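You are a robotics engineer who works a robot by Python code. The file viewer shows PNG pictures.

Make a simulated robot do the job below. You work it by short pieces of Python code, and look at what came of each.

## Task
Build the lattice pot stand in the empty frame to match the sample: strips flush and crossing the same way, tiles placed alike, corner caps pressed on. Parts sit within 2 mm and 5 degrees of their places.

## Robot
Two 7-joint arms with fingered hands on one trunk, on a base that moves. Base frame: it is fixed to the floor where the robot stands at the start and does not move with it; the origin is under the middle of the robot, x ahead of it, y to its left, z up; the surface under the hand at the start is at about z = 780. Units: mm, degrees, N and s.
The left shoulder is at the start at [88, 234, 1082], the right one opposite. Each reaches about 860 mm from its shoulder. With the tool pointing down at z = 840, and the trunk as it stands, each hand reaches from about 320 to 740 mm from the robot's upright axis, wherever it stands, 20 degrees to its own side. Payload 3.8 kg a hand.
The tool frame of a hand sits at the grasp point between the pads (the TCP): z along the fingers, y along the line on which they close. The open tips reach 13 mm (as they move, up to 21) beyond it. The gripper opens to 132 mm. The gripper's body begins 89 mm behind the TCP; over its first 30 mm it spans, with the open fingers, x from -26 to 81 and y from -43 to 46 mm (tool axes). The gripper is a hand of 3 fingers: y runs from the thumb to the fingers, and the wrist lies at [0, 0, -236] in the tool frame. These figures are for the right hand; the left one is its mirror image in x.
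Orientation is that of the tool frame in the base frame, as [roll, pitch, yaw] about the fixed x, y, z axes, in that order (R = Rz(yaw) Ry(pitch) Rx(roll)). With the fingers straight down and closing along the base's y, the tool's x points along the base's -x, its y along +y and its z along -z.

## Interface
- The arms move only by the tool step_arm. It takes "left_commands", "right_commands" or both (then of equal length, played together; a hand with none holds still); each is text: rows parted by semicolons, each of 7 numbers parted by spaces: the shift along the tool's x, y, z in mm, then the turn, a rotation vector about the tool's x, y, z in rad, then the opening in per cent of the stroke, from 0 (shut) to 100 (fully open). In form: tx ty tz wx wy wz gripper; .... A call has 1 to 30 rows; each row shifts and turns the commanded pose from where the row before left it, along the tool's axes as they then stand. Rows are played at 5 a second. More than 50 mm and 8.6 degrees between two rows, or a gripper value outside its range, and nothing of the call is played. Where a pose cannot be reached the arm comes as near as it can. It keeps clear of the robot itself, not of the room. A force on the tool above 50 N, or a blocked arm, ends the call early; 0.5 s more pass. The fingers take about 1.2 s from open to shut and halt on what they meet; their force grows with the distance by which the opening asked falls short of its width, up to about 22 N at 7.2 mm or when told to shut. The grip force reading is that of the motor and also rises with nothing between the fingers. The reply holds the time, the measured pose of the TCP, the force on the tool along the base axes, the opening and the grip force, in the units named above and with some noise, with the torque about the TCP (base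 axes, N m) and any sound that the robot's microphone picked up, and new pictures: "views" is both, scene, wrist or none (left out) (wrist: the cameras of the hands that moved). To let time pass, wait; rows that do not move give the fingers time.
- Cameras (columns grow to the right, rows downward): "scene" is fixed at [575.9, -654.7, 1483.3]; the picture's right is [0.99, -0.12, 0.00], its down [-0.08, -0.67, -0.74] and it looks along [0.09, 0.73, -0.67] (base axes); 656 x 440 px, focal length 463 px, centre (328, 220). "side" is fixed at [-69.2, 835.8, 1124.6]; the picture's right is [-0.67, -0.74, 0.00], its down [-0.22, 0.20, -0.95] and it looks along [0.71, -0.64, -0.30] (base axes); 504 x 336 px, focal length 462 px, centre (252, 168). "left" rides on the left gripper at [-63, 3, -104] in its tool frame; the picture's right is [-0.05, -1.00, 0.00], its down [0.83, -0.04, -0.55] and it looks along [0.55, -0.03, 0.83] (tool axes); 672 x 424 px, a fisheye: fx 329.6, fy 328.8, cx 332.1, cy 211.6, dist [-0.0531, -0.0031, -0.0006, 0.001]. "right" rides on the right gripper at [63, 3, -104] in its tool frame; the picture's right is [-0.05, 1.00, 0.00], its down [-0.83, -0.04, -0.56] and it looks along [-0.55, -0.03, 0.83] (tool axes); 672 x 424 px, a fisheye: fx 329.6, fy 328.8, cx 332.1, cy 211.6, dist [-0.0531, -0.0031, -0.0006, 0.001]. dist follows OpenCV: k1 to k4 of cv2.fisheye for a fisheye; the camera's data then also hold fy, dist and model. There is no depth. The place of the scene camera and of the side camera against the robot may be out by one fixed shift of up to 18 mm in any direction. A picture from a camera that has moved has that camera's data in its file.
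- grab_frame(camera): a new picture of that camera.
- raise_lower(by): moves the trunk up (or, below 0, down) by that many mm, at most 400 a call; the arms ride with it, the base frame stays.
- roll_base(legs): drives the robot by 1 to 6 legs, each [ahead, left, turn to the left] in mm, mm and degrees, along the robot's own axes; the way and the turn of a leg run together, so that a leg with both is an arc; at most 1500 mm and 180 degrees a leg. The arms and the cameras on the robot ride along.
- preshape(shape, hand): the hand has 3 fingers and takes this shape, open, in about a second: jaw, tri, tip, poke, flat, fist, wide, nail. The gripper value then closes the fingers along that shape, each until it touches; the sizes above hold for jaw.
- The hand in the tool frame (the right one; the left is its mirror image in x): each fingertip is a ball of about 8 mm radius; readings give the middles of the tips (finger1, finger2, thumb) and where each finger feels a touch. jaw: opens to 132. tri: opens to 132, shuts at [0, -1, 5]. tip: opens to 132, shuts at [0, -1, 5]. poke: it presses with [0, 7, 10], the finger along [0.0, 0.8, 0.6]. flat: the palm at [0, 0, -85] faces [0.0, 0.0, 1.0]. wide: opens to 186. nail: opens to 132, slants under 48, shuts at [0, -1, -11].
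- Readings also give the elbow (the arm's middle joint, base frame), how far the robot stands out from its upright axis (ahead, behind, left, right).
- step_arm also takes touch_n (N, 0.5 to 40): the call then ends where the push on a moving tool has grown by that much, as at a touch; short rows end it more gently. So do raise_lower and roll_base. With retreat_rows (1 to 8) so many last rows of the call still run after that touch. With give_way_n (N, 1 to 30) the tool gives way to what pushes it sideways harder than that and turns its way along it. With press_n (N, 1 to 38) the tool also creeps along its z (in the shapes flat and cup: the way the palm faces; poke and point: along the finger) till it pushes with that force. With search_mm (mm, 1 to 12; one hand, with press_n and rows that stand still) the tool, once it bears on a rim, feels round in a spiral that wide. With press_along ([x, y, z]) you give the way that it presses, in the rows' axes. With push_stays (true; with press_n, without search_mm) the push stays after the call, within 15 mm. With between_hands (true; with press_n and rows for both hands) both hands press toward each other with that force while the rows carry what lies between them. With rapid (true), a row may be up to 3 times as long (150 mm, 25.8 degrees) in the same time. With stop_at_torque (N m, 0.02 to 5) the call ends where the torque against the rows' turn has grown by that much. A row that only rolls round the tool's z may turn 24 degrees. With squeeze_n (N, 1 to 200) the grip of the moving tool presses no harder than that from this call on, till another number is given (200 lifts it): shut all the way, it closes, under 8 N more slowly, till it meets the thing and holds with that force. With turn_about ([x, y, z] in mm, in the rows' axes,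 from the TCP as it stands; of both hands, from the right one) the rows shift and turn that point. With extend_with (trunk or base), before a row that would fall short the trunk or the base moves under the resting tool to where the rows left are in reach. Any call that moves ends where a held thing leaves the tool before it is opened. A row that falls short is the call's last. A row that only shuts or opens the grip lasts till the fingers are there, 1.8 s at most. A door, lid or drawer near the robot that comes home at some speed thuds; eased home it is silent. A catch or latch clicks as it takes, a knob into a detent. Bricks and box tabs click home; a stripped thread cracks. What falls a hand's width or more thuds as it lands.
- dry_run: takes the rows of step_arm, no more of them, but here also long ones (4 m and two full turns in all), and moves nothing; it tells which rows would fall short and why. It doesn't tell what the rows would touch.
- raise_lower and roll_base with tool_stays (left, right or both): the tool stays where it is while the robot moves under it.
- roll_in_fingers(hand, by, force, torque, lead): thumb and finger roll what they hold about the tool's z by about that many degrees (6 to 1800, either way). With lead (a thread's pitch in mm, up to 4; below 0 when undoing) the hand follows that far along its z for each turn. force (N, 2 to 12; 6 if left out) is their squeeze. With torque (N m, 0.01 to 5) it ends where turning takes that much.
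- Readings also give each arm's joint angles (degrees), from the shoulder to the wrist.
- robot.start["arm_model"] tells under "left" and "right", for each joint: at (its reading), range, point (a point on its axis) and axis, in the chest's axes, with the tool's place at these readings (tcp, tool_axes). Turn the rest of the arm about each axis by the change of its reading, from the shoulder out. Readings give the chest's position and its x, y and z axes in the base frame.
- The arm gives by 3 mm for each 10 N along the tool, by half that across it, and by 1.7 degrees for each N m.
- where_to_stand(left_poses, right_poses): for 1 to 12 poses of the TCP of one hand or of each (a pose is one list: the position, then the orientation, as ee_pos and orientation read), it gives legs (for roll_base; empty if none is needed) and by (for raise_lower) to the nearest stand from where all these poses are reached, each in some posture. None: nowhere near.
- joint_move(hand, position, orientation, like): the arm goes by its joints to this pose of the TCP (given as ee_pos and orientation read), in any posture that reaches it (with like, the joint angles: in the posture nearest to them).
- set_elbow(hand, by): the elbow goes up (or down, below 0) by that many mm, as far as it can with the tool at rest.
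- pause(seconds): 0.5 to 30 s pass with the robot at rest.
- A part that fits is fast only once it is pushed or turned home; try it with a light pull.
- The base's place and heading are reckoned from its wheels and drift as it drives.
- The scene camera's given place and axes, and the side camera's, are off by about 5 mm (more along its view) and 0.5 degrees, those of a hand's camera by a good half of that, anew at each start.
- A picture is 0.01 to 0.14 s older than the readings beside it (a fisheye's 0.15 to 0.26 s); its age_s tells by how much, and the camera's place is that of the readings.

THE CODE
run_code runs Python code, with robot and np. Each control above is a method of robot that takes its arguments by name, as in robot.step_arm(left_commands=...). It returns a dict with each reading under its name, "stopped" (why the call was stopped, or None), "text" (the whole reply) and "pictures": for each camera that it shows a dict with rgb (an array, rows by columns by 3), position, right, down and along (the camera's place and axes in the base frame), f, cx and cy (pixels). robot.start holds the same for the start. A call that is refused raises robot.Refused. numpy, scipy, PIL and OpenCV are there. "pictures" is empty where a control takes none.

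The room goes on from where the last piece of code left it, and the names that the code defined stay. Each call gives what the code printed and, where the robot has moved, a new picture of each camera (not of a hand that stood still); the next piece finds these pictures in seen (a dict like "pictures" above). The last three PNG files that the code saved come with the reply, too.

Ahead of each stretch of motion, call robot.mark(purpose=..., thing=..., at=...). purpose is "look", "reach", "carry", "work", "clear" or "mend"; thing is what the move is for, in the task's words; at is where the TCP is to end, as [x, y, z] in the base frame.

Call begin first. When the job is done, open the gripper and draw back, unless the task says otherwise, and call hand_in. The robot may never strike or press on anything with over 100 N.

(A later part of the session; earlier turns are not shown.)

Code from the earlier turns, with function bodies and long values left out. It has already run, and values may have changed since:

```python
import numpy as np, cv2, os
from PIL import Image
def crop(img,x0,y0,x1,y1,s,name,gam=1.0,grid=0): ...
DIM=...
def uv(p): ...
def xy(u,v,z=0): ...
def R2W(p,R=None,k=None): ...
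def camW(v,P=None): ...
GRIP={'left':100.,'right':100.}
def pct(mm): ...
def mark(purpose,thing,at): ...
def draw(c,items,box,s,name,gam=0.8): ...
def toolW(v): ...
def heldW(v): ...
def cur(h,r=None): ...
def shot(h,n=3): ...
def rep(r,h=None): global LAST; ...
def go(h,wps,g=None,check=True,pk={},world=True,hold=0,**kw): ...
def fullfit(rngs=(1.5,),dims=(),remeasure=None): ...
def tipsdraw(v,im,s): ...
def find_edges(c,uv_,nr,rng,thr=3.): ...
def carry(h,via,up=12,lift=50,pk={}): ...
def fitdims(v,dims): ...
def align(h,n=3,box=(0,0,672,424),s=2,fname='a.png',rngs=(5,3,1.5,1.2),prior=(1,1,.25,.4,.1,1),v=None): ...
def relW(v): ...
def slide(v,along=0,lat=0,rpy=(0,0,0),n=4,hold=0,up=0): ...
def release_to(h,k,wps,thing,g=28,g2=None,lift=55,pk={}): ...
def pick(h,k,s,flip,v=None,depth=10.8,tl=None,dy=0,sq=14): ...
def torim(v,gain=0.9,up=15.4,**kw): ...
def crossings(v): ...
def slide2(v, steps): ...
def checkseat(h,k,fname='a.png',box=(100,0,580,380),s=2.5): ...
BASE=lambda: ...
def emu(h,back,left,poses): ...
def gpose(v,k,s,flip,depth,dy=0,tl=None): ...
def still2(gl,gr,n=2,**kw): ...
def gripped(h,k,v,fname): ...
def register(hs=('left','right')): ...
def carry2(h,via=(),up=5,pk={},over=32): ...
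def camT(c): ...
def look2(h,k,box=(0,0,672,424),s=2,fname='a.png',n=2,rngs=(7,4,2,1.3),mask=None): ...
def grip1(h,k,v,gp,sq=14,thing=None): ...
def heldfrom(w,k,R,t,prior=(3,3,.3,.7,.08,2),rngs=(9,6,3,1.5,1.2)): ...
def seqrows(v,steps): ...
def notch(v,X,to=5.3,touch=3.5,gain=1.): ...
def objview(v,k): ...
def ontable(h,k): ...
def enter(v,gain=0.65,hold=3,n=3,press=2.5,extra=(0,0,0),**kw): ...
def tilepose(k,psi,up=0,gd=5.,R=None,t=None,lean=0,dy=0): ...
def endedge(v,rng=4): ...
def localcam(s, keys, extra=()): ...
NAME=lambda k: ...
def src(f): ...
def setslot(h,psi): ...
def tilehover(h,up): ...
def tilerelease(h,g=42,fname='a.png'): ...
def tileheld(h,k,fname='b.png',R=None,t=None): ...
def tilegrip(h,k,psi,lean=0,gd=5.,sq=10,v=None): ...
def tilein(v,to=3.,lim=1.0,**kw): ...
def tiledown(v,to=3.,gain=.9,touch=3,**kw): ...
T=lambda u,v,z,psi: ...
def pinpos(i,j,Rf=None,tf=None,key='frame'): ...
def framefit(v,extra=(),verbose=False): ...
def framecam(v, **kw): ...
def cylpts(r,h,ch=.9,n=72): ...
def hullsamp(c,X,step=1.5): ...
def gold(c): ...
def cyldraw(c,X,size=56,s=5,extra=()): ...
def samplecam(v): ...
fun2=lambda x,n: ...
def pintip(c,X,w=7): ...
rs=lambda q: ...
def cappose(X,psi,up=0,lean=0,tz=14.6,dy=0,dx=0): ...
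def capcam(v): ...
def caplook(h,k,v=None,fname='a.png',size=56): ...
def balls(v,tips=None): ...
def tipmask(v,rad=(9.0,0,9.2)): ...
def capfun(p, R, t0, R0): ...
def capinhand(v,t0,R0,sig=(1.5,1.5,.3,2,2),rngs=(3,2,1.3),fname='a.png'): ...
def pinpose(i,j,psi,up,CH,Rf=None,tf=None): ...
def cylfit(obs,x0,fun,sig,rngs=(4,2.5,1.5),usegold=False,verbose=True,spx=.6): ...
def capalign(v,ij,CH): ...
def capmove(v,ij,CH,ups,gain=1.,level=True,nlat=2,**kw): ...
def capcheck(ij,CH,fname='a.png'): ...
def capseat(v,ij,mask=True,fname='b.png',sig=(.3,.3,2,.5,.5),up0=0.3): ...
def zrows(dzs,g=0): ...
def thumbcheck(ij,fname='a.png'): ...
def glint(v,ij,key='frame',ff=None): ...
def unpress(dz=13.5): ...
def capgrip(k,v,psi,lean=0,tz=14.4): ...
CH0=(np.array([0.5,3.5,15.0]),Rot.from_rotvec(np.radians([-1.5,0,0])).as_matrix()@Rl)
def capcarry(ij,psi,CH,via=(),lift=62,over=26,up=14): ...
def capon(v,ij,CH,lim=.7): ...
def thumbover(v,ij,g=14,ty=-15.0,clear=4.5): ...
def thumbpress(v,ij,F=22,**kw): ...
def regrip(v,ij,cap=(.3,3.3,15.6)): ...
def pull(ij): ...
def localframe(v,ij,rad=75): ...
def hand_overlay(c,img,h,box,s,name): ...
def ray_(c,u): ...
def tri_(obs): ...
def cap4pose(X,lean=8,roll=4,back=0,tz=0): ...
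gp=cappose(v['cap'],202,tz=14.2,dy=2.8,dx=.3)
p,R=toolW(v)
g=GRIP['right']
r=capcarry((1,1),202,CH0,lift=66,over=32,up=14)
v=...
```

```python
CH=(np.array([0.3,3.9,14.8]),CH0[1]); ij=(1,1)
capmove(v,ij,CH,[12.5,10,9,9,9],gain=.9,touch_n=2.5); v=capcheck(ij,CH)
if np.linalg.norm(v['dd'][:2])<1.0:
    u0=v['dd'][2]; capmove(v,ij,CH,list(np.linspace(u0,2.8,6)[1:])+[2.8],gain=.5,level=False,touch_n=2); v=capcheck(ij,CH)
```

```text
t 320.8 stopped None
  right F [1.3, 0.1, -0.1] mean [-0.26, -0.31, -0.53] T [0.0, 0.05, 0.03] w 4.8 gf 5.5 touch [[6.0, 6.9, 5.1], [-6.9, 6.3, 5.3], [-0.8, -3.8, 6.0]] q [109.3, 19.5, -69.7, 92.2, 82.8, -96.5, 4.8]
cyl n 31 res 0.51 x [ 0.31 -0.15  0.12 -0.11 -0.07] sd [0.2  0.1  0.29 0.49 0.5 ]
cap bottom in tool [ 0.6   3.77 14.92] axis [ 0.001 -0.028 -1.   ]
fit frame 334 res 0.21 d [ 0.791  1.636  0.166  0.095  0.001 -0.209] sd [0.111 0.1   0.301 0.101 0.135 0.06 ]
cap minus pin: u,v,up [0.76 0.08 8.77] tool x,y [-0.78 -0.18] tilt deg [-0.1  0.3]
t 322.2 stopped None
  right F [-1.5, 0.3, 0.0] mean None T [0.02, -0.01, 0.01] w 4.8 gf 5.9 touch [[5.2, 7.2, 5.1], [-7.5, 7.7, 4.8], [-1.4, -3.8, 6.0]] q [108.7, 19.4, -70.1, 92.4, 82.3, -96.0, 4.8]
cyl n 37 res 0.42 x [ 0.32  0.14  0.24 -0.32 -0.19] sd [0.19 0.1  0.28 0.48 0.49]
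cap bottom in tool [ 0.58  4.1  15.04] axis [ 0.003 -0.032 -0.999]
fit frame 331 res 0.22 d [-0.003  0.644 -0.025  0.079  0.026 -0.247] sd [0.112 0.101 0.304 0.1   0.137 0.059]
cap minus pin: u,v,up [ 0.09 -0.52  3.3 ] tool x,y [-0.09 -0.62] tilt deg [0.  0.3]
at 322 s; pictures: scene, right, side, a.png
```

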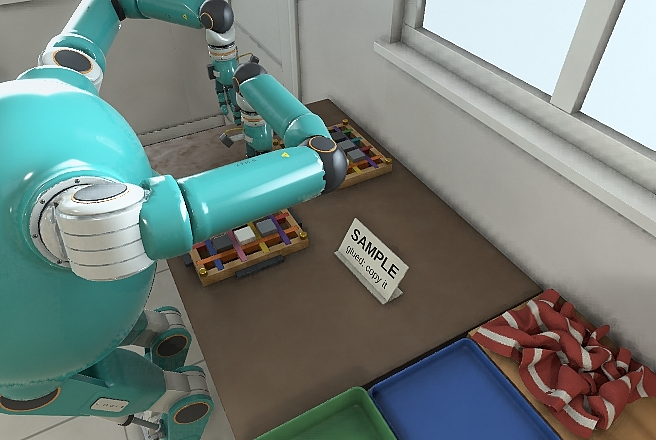

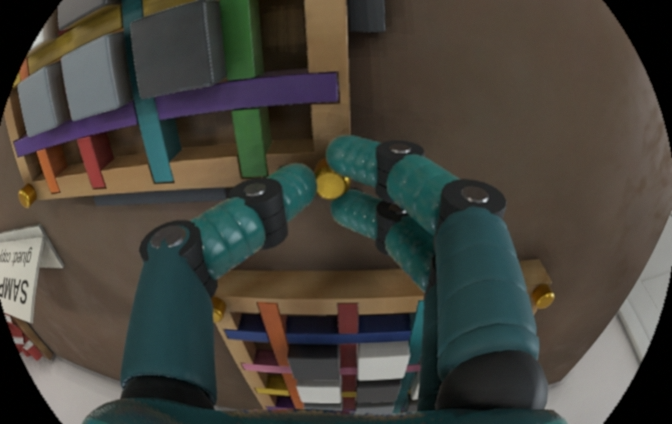

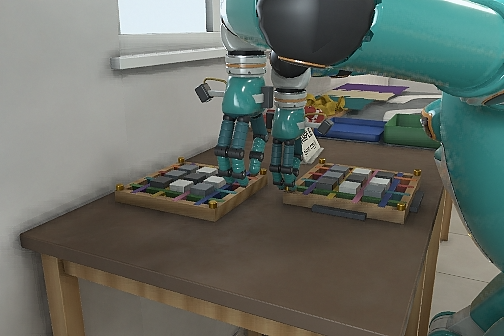

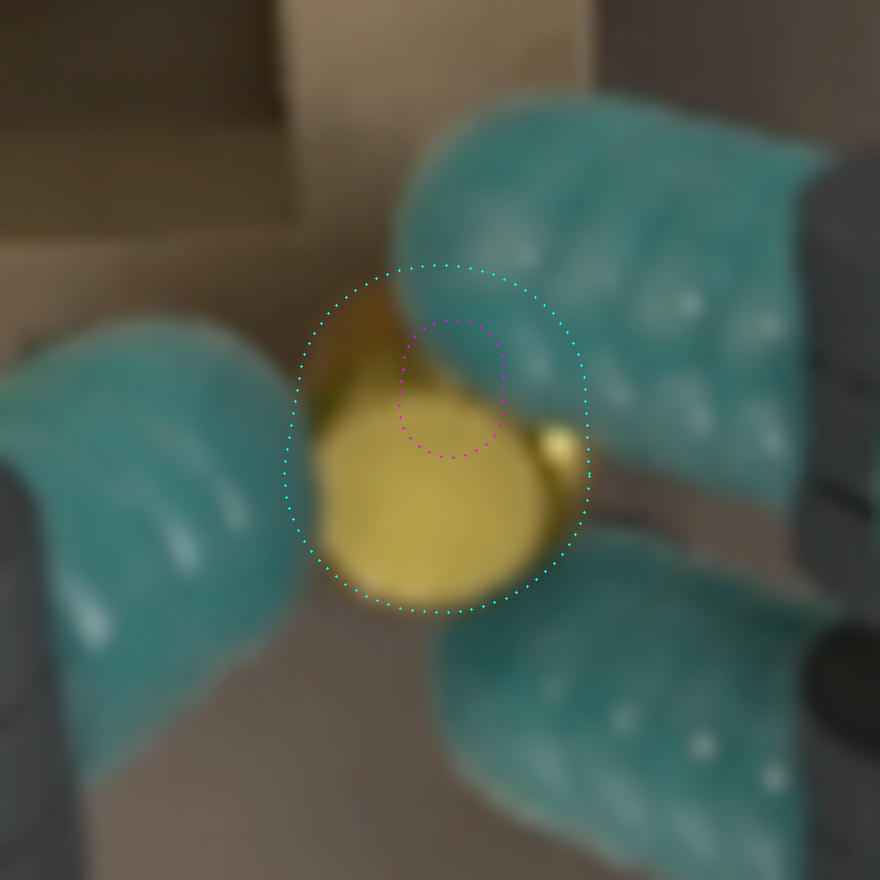

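```python
thumbover(v,ij,clear=5); v=thumbcheck(ij); glint(v,ij)
```

```text
t 324.2 stopped None
  right F [0.3, -0.4, -0.1] mean None T [0.02, -0.01, 0.02] w 12.5 gf 0.1 touch None q [110.7, 16.2, -69.3, 88.3, 82.9, -96.8, 4.4]
fit frame 332 res 0.18 d [ 0.475  3.08   0.067  0.047 -0.006 -0.414] sd [0.128 0.132 0.33  0.102 0.135 0.061]
cap top in tool [ -0.36 -13.44  19.23]
glint height [13.31 13.31 13.28]
at 324 s; pictures: scene, right, side, a.png
```

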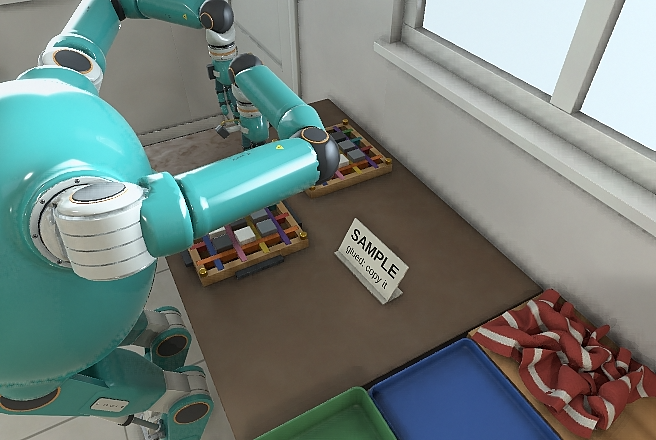

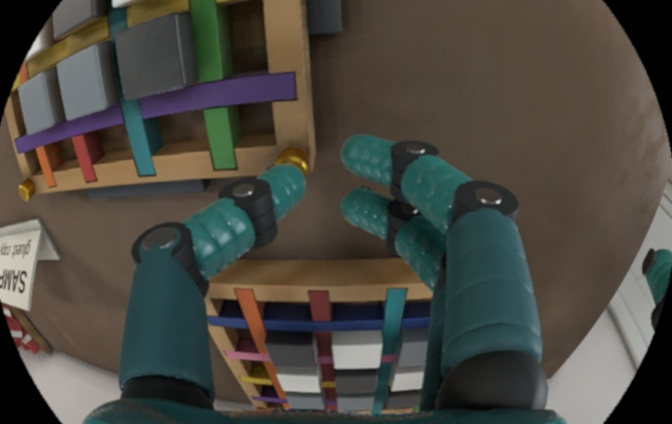

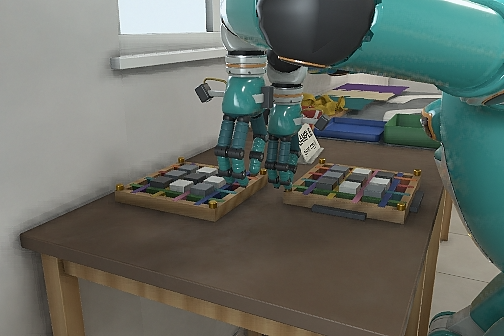

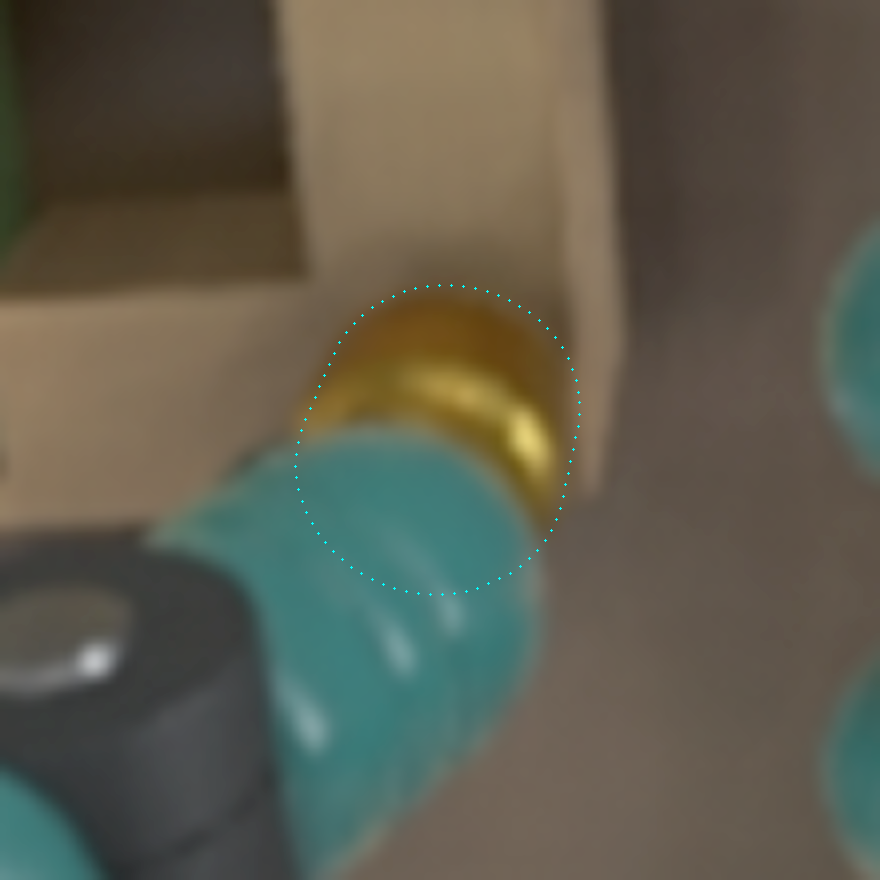

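```python
import inspect
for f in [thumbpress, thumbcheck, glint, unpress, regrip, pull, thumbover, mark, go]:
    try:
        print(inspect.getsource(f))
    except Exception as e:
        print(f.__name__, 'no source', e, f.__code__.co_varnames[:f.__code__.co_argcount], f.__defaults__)
print(cur('right'))
```

```text
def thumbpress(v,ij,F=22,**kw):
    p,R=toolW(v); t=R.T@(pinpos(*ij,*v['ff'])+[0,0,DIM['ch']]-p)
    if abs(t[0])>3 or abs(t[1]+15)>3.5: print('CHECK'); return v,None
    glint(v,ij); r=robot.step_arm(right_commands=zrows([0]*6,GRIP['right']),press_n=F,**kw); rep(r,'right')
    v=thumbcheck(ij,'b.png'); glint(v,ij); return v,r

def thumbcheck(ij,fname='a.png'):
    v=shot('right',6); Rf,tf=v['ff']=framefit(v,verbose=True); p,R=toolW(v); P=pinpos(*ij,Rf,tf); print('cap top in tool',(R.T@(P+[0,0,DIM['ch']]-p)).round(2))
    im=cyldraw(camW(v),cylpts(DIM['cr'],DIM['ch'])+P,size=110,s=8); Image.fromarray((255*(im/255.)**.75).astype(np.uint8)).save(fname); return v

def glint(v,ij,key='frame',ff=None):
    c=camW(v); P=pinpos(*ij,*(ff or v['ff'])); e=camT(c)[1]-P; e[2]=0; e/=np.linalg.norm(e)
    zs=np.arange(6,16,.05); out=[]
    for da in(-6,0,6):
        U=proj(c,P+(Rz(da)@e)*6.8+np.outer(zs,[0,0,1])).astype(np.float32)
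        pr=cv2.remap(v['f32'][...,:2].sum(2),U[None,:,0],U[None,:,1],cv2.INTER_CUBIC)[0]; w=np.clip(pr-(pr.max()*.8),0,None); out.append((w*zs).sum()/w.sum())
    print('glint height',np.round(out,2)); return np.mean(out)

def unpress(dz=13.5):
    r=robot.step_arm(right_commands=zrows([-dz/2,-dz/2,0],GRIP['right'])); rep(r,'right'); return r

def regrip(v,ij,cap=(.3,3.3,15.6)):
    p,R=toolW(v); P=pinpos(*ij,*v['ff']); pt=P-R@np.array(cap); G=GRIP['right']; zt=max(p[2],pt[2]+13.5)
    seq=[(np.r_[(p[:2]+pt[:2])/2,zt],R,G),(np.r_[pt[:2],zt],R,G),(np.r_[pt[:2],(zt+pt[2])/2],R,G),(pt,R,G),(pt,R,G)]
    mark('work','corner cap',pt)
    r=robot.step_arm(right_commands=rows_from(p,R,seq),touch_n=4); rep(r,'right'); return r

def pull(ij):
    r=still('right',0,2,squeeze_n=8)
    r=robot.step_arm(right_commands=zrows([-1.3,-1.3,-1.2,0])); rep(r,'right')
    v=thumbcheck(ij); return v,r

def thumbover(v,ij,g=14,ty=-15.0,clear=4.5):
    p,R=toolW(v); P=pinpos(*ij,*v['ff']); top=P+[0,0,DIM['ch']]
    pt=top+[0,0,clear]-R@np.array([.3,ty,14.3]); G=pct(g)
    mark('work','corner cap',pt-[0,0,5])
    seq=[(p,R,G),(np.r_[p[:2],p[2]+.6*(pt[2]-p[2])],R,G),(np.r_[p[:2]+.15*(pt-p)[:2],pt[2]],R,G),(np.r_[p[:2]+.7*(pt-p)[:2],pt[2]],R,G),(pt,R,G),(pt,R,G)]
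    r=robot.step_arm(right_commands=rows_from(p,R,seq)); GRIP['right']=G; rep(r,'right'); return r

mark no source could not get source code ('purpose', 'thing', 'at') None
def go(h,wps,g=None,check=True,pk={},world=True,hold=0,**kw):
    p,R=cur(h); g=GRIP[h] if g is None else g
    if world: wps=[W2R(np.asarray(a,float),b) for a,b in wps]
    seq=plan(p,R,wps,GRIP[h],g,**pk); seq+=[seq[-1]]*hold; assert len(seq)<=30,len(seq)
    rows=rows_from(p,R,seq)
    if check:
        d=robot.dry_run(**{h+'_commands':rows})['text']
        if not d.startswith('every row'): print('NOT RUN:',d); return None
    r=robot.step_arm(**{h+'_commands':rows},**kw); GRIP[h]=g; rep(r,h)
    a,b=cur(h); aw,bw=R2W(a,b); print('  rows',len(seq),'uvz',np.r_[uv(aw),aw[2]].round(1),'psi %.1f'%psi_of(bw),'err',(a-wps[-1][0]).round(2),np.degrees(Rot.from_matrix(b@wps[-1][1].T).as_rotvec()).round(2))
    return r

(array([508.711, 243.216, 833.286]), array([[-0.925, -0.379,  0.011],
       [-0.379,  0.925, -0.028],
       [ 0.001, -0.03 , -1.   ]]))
at 324 s; pictures: none, as the robot has not moved
```

```python
p,R=cur('right')
pw,Rw=R2W(p,R)
mark('work','corner cap',pw-[0,0,5])
v,r=thumbpress(v,(1,1))
print(r['text'] if r else None)
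```

```text
glint height [13.31 13.31 13.28]
t 325.8 stopped None
  right F [0.4, -2.0, 21.2] mean [0.63, -1.79, 16.22] T [-0.36, -0.14, -0.02] w 14.5 gf 0.1 touch [None, None, [1.4, -17.0, 13.1]] q [110.3, 16.0, -69.7, 88.0, 82.4, -96.8, 4.2]
  >> ['heard: snap']
fit frame 306 res 0.19 d [ 1.876  2.625 -0.727  0.009  0.009 -0.362] sd [0.143 0.139 0.342 0.105 0.136 0.067]
cap top in tool [ -0.06 -14.33  14.1 ]
glint height [11.03 11.15 11.21]
t: 325.8
left_ee_pos: [448.6, 395.2, 895.7]
left_orientation: [-179.8, 0.7, -158.5]
left_wrist_force: [0.1, 0.0, -0.4]
left_mean force: [0.0, -0.07, 0.07]
left_wrist_torque: [-0.03, 0.01, 0.02]
left_grip_width: 42.1
left_grasp_force: 0.1
left_shape: jaw
left_fingertips: [[-12.0, 28.9, 4.3], [12.2, 28.8, 4.6], [0.3, -29.7, 3.7]]
left_joint angles: [90.0, 93.0, -53.5, 127.2, -79.9, 89.4, -32.4]
left_elbow: [191.0, 545.6, 1127.1]
right_ee_pos: [508.8, 243.2, 827.8]
right_orientation: [-177.8, 0.3, -157.6]
right_wrist_force: [0.4, -2.0, 21.2]
right_mean force: [0.63, -1.79, 16.22]
right_wrist_torque: [-0.36, -0.14, -0.02]
right_grip_width: 14.5
right_grasp_force: 0.1
right_shape: tip
right_fingertips: [[11.6, 15.3, 5.2], [-12.6, 15.8, 5.7], [0.0, -14.0, 3.3]]
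right_touch: [-, -, [1.4, -17.0, 13.1]]
right_joint angles: [110.3, 16.0, -69.7, 88.0, 82.4, -96.8, 4.2]
right_elbow: [613.3, -29.7, 1042.3]
right joints allow a turn about the tool's z of: [170.0, -170.0]
trunk travel left (down, up): [-377.0, 104.0]
robot x, y, heading: [177.5, -22.7, 22.4]
stands out: [494.0, 280.0, 593.0, 309.0]
chest position: [214.8, -11.0, 1075.7]
chest axes: [[0.8292, 0.3363, -0.4464], [-0.3756, 0.9268, 0.0005], [0.4138, 0.1673, 0.8949]]
heard: snap
at 326 s; pictures: scene, right, side, b.png
```

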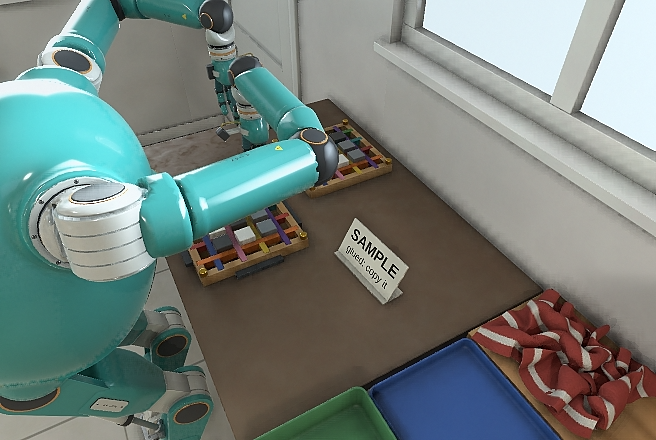

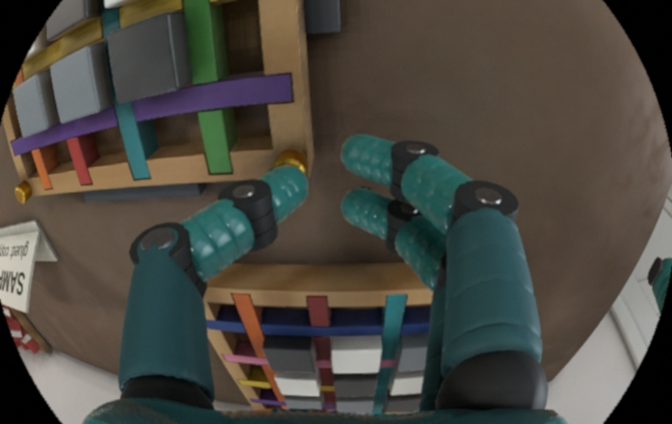

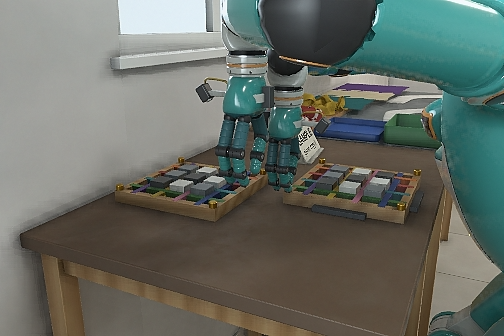

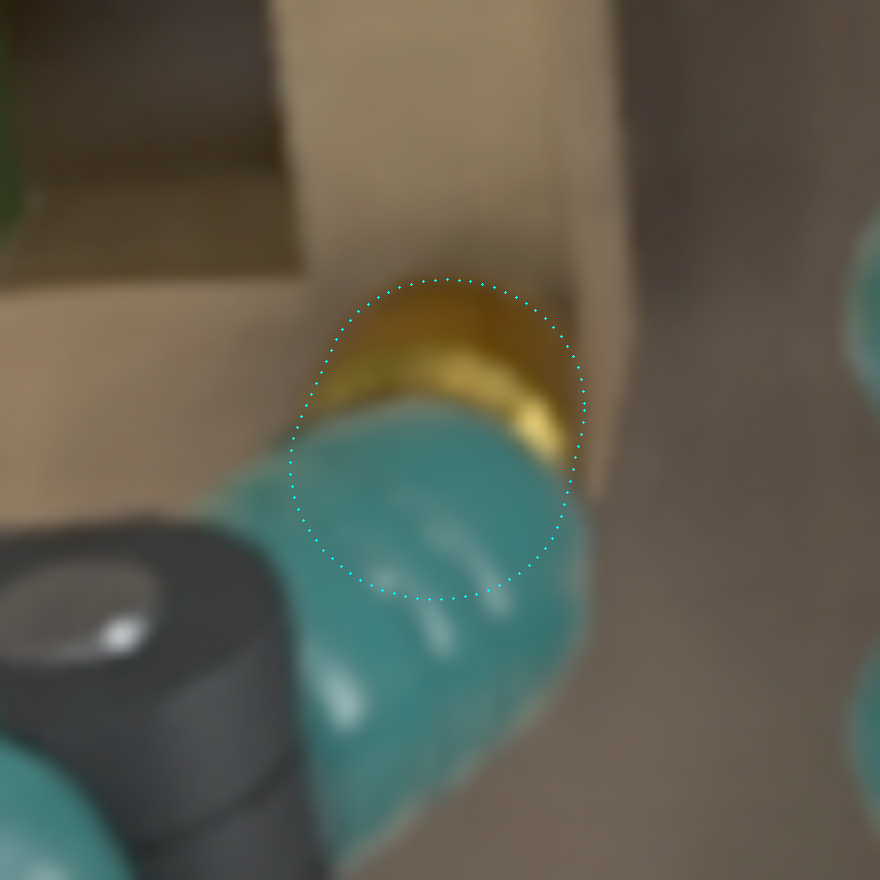

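```python
p,R=cur('right'); pw,Rw=R2W(p,R)
mark('work','corner cap',pw+[0,0,17])
r=unpress(17); v=thumbcheck((1,1)); glint(v,(1,1))
p,R=toolW(v); P=pinpos(1,1,*v['ff']); pt=P-R@np.array((.3,3.3,15.6)); print(p,pt,GRIP)
```

```text
t 326.9 stopped None
  right F [0.2, -0.1, 1.2] mean None T [0.03, -0.02, 0.01] w 12.8 gf 0.0 touch None q [110.6, 16.3, -68.9, 88.5, 82.9, -97.1, 4.3]
fit frame 328 res 0.20 d [-0.144  1.573 -0.008  0.065 -0.011 -0.345] sd [0.13  0.136 0.333 0.102 0.136 0.063]
cap top in tool [  0.33 -14.73  20.55]
glint height [11.38 11.6  11.82]
[508.466 245.37  834.556] [515.255 228.522 819.23 ] {'left': np.float64(31.818181818181817), 'right': 10.606060606060606}
at 327 s; pictures: scene, right, side, a.png
```

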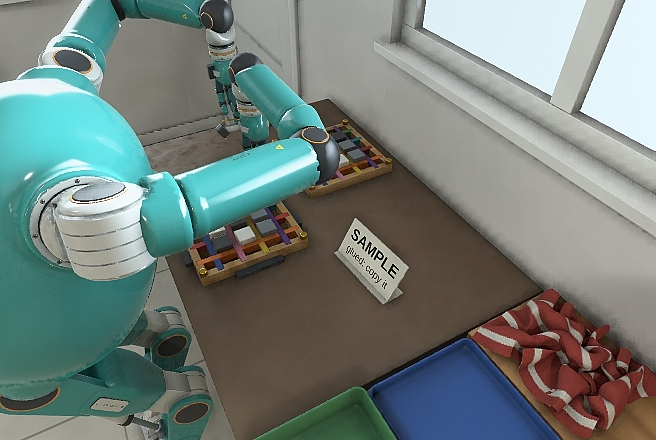

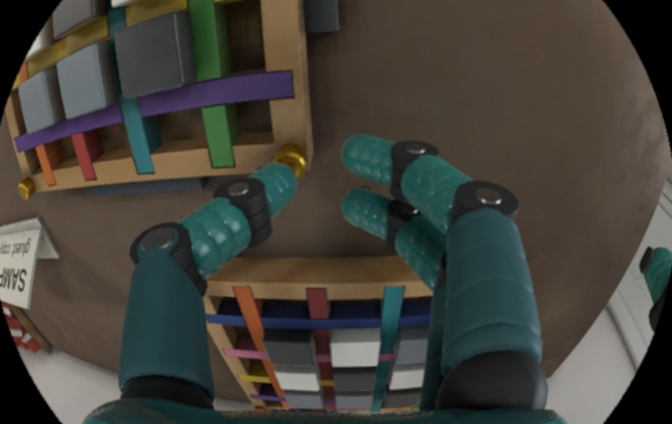

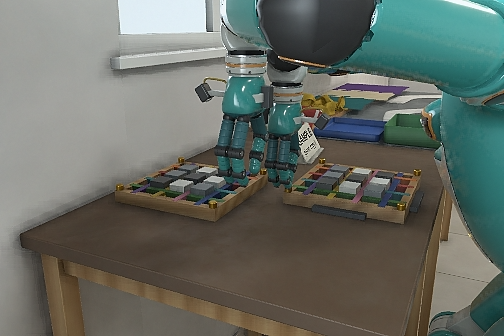

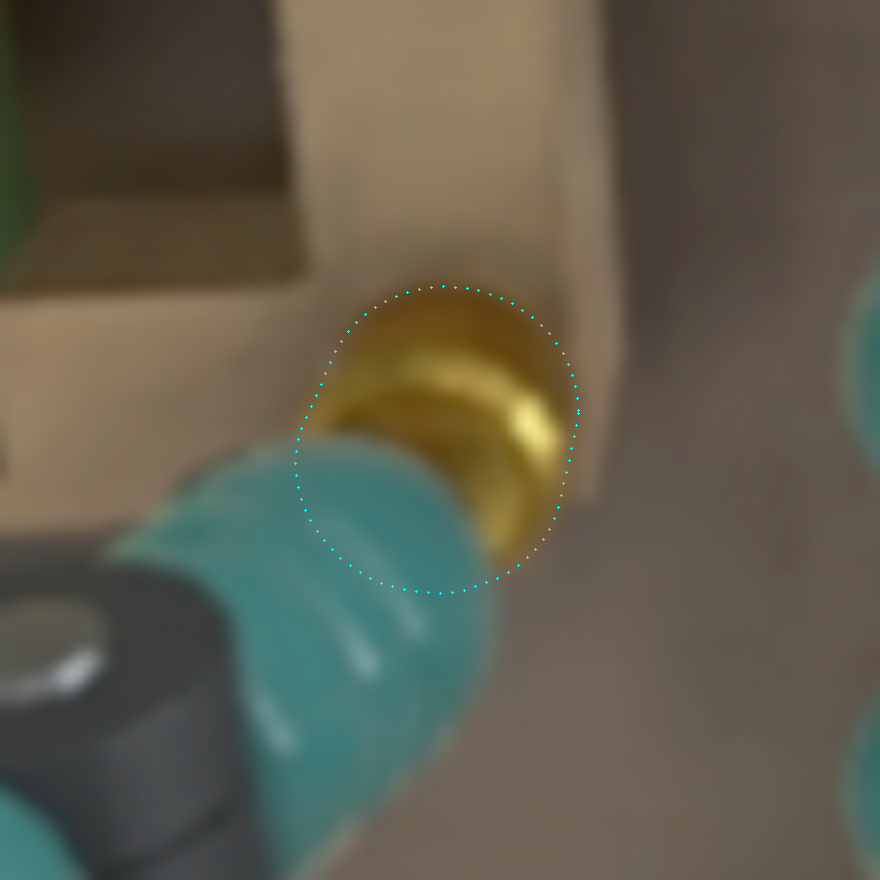

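```python
r=regrip(v,(1,1)); v=thumbcheck((1,1),'b.png')
```

```text
t 328.6 stopped None
  right F [-0.6, 0.0, -0.1] mean None T [-0.03, 0.03, -0.01] w 12.9 gf 0.1 touch None q [108.1, 19.1, -69.7, 92.2, 81.6, -96.4, 4.7]
fit frame 296 res 0.22 d [ 0.754  1.683 -0.673  0.069  0.022 -0.294] sd [0.129 0.103 0.321 0.109 0.138 0.067]
cap top in tool [0.02 3.31 6.72]
at 329 s; pictures: scene, right, side, b.png
```

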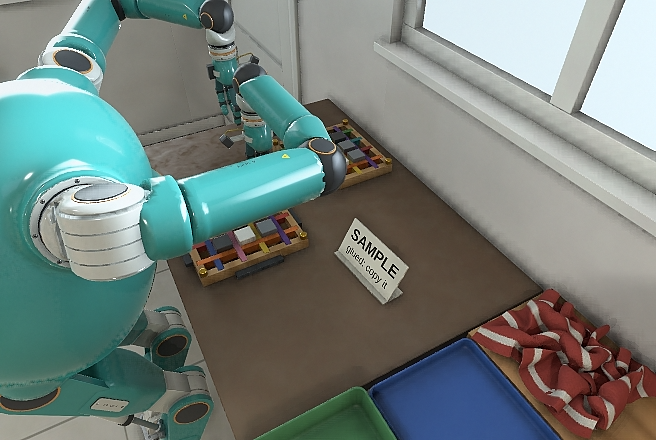

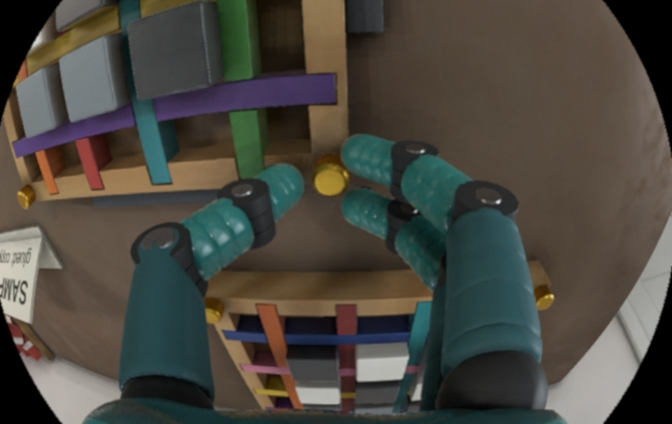

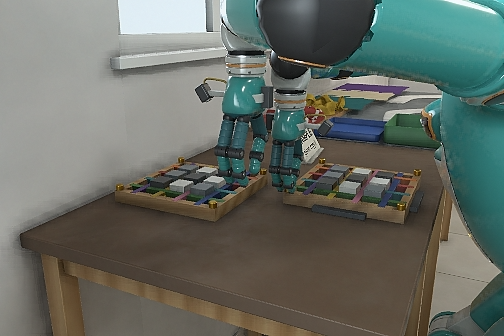

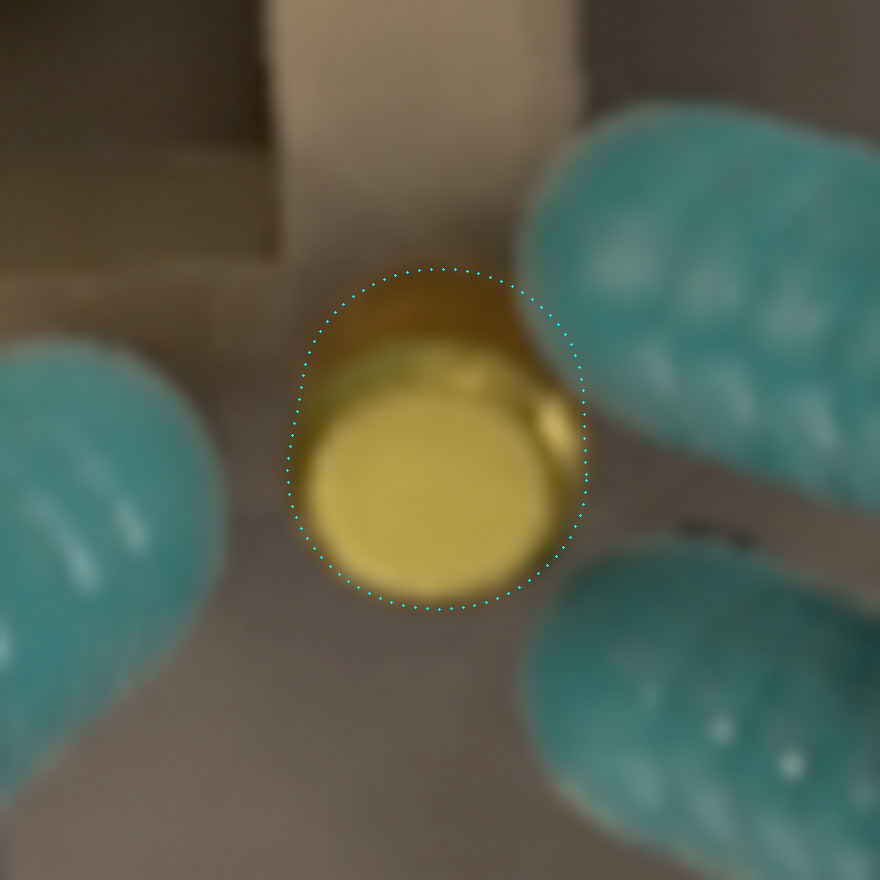

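```python
print(DIM)
r=robot.step_arm(right_commands=zrows([1.6,0],GRIP['right'])); rep(r,'right')
v,r=pull((1,1)); glint(v,(1,1))
```

```text
{'z0': 780.2087873337872, 'L': 219.0, 'W': 12.0, 'H': 15.1, 'nw': 13.0, 'p': 48.0, 'ts': 34.253514790056336, 'th': 27.080070467744353, 'So': 227.8, 'Si': 198.0, 'Ss': 220.1, 'sw': 13.0, 'fh': 23.2, 'cr': 7.3, 'ch': 10.9, 'ps': 212.9, 'pr': 2.6, 'ph': 7.0}
t 329.2 stopped None
  right F [0.2, -0.5, 2.1] mean None T [-0.02, -0.03, 0.03] w 13.1 gf 0.2 touch [None, None, [0.6, -18.5, 15.3]] q [108.1, 19.0, -69.8, 92.2, 81.5, -96.4, 4.8]
t 330.2 stopped None
  right F [0.6, -0.5, 2.3] mean [0.35, -0.03, 2.51] T [0.1, 0.0, -0.03] w 4.3 gf 7.8 touch [[16.8, 10.3, 13.6], [-6.7, 9.0, 11.0], [0.1, -5.3, 4.4]] q [108.1, 19.0, -69.7, 92.2, 81.5, -96.3, 4.8]
t 331.5 stopped None
  right F [0.2, -1.2, -0.6] mean None T [0.01, 0.03, -0.03] w 4.2 gf 8.2 touch [[6.0, 5.4, 7.3], [-6.0, 6.9, 6.3], [0.4, -4.9, 6.8]] q [108.2, 19.0, -69.6, 92.2, 81.7, -96.6, 4.8]
fit frame 315 res 0.21 d [ 1.134  2.176 -0.09   0.098  0.009 -0.269] sd [0.116 0.1   0.306 0.1   0.137 0.059]
cap top in tool [-0.15  2.95  5.57]
glint height [15.3  15.29 15.29]
at 331 s; pictures: scene, right, side, a.png
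```

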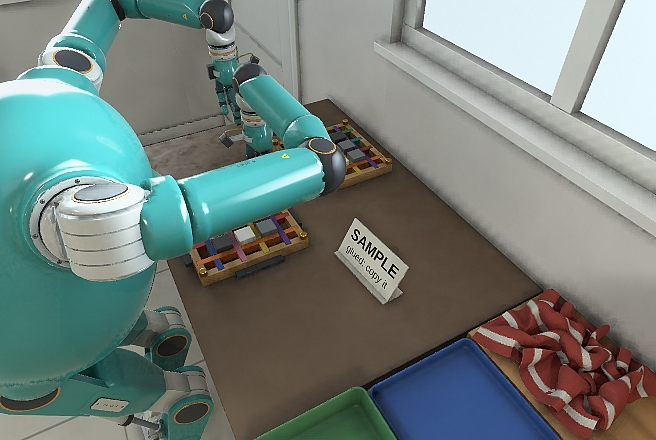

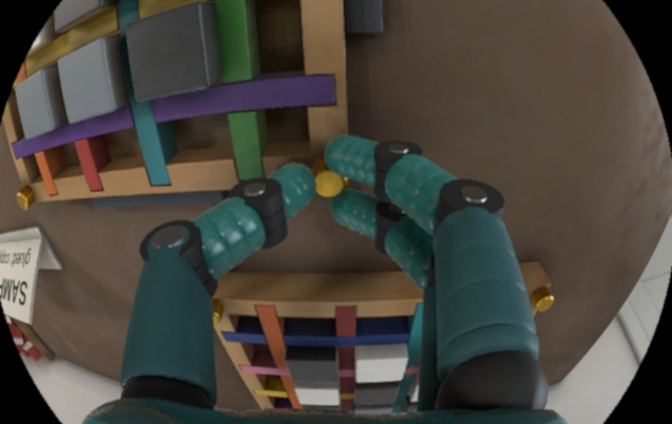

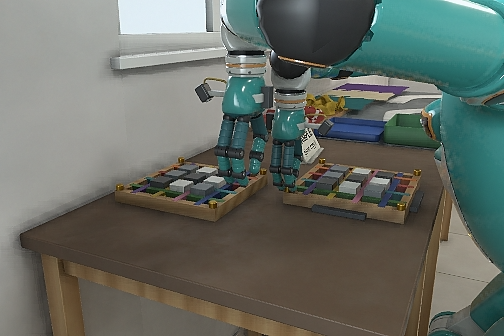

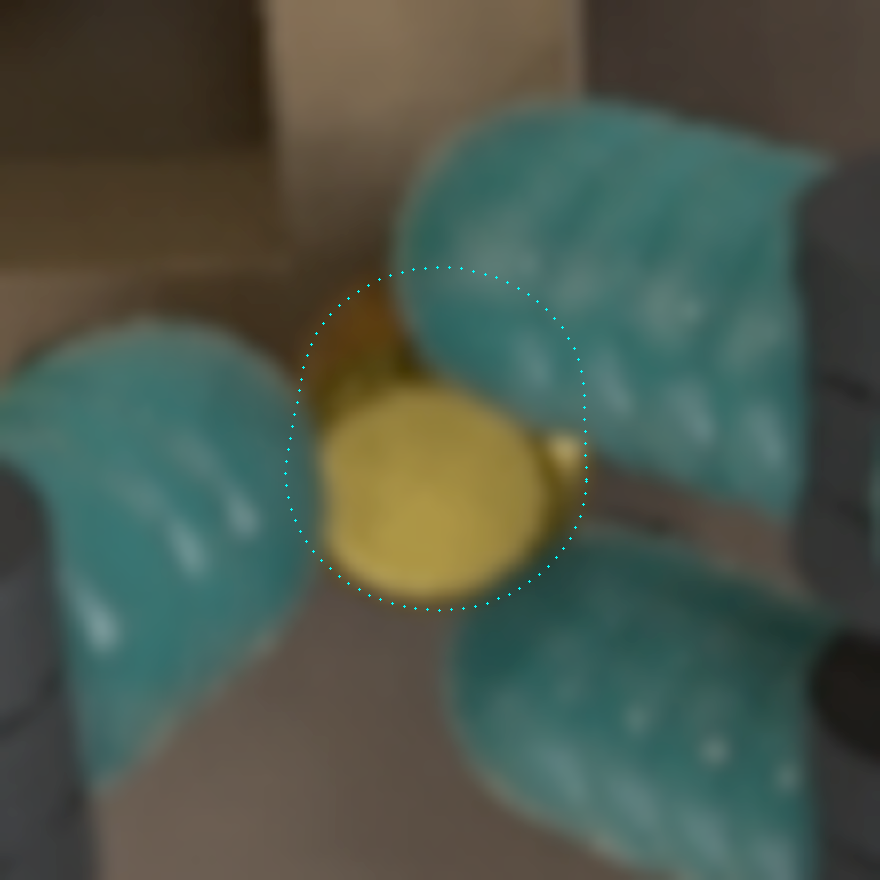

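```python
print(cur('right')[0])
r=robot.step_arm(right_commands=zrows([-1.5,-1.5,0,0])); rep(r,'right'); print(cur('right')[0])
v=thumbcheck((1,1))
```

```text
[515.882 227.291 820.033]
t 332.8 stopped None
  right F [-0.2, 0.1, 2.2] mean [0.29, 0.3, 0.55] T [0.0, -0.01, -0.02] w 0.8 gf 6.7 touch [[7.4, 4.7, 11.2], [-6.6, 5.5, 13.8], [-0.3, -3.5, 9.9]] q [108.6, 19.1, -69.2, 92.2, 82.0, -96.9, 4.8]
[516.182 226.453 824.237]
fit frame 308 res 0.18 d [ 0.998  1.42  -0.609  0.075  0.013 -0.228] sd [0.126 0.102 0.317 0.108 0.137 0.067]
cap top in tool [ 0.04  3.3  10.33]
at 333 s; pictures: scene, right, side, a.png
```

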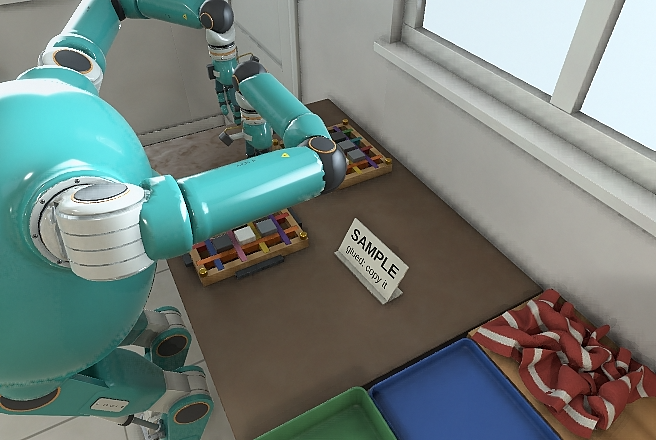

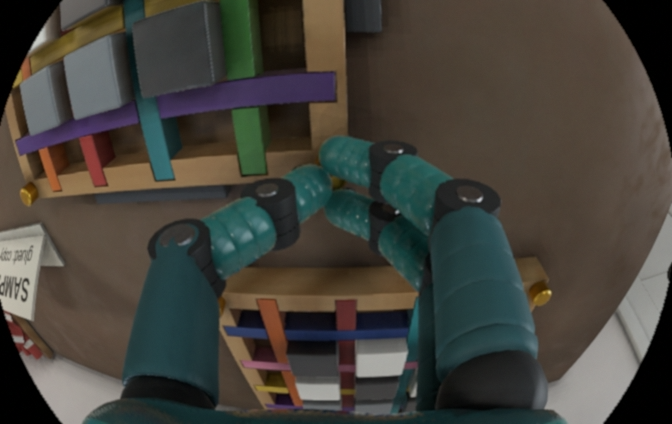

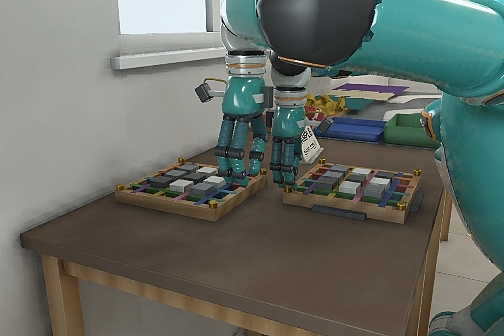

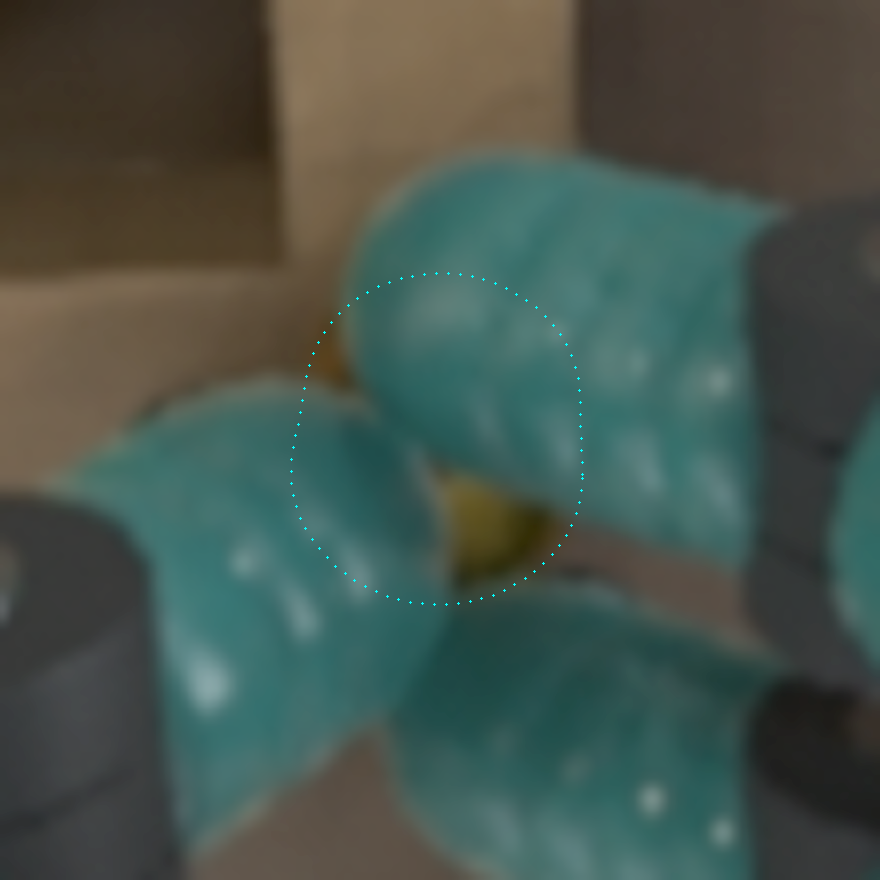

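```python
p,R=cur('right'); pw,Rw=R2W(p,R)
tgt=xy(490,-215,935)
mark('clear','corner cap',tgt)
r=go('right',[(pw+[0,0,45],Rw),(tgt,Rw)],g=pct(60),hold=1)
v=shot('right',8); Rf,tf=v['ff']=framefit(v,verbose=True)
print(v.keys())
im=np.clip(v['f32'],0,255).astype(np.uint8)
Image.fromarray(im).resize((672*2,424*2),Image.BICUBIC).save('a.png')
```

```text
t 335.2 stopped None
  right F [0.1, 0.8, -0.3] mean None T [-0.01, -0.01, -0.03] w 58.8 gf 0.1 touch None q [110.4, 64.4, -57.6, 136.4, 107.1, -98.4, 8.5]
  rows 10 uvz [ 490.2 -214.3  936.4] psi 202.1 err [-0.09  0.74  1.42] [-0.23  0.23  0.01]
fit frame 282 res 0.28 d [ 0.174  1.241  0.697 -0.048  0.057 -0.356] sd [0.23  0.129 0.318 0.126 0.124 0.089]
dict_keys(['position', 'right', 'down', 'along', 'f', 'cx', 'cy', 'fy', 'dist', 'model', 'age_s', 'rgb', 'f32', 'cam', 'stand', 'tp', 'tR', 'tips', 'mask', 'ff'])
at 335 s; pictures: scene, right, side, a.png
```

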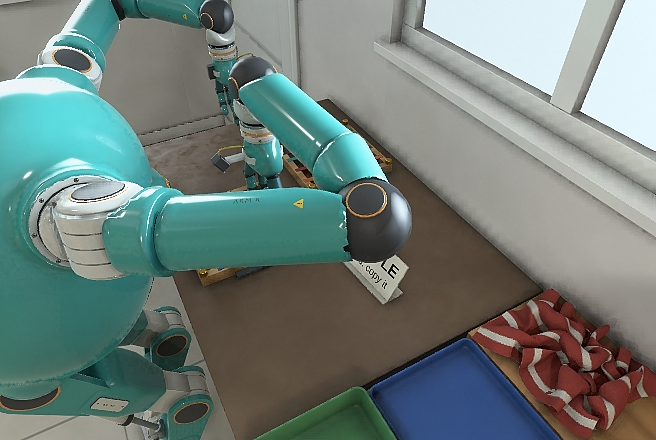

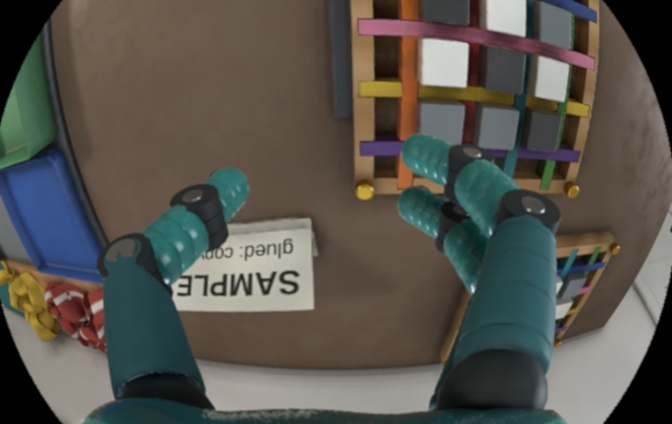

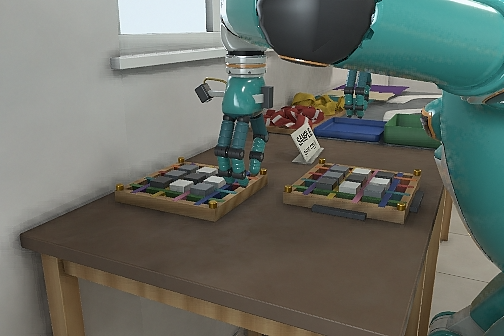

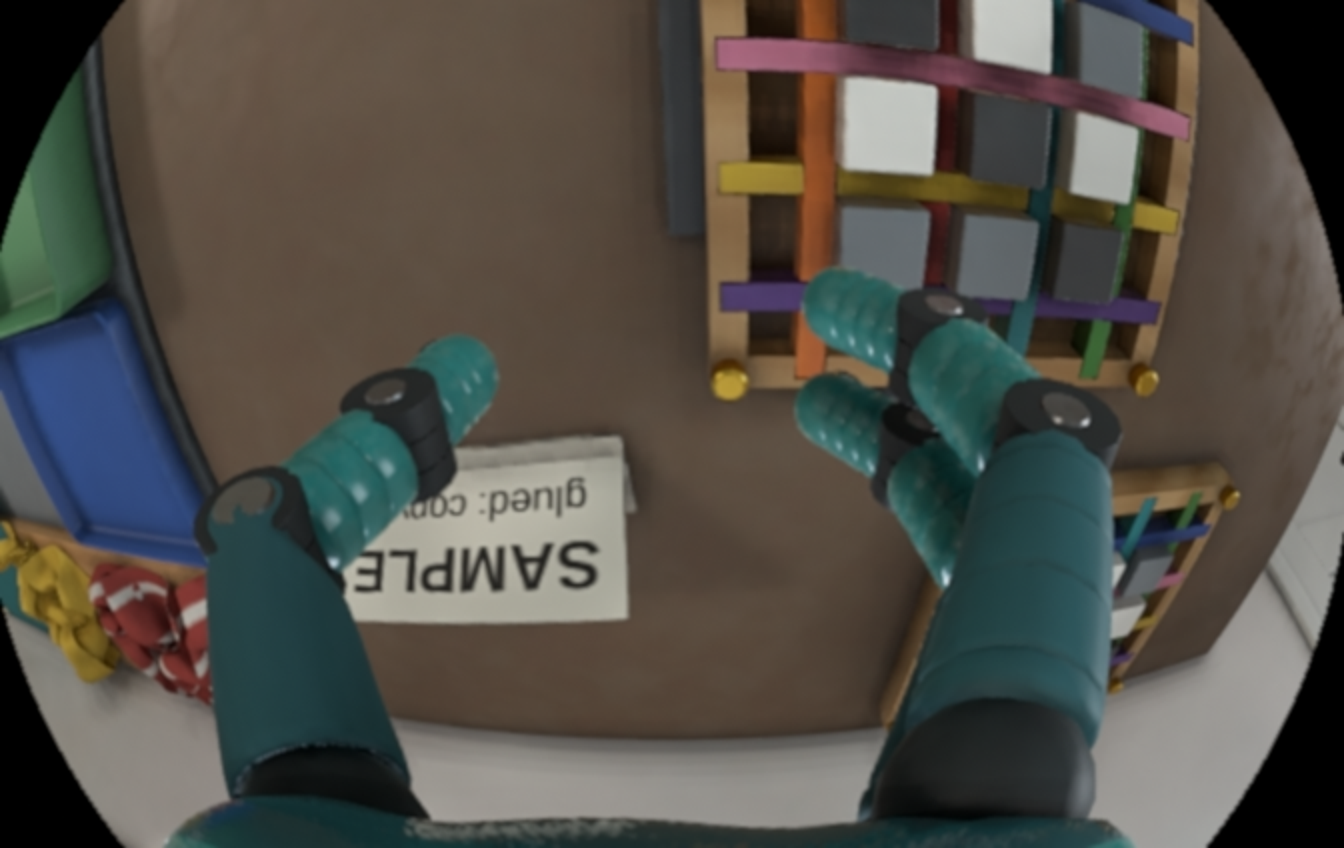

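```python
vs=shot('side',10); vl=shot('left',8)
def up(f,x0,y0,x1,y1,s,gam=.8):
    a=np.clip(f[y0:y1,x0:x1],0,255)/255.
    a=cv2.resize(a.astype(np.float32),None,fx=s,fy=s,interpolation=cv2.INTER_CUBIC)
    return (255*np.clip(a,0,1)**gam).astype(np.uint8)
A=up(vs['f32'],105,145,275,230,7); B=up(vs['f32'],265,145,435,230,7)
Image.fromarray(np.vstack([A,B])).save('a.png')
Image.fromarray(up(vl['f32'],0,0,672,424,2)).save('b.png')
Image.fromarray(up(v['f32'],330,0,630,215,4)).save('c.png')
for ij in [(1,1),(1,-1)]: glint(v,ij)
```

```text
glint height [12.36 12.05 12.  ]
glint height [14.99 15.1  15.02]
at 335 s; pictures: a.png, b.png, c.png
```

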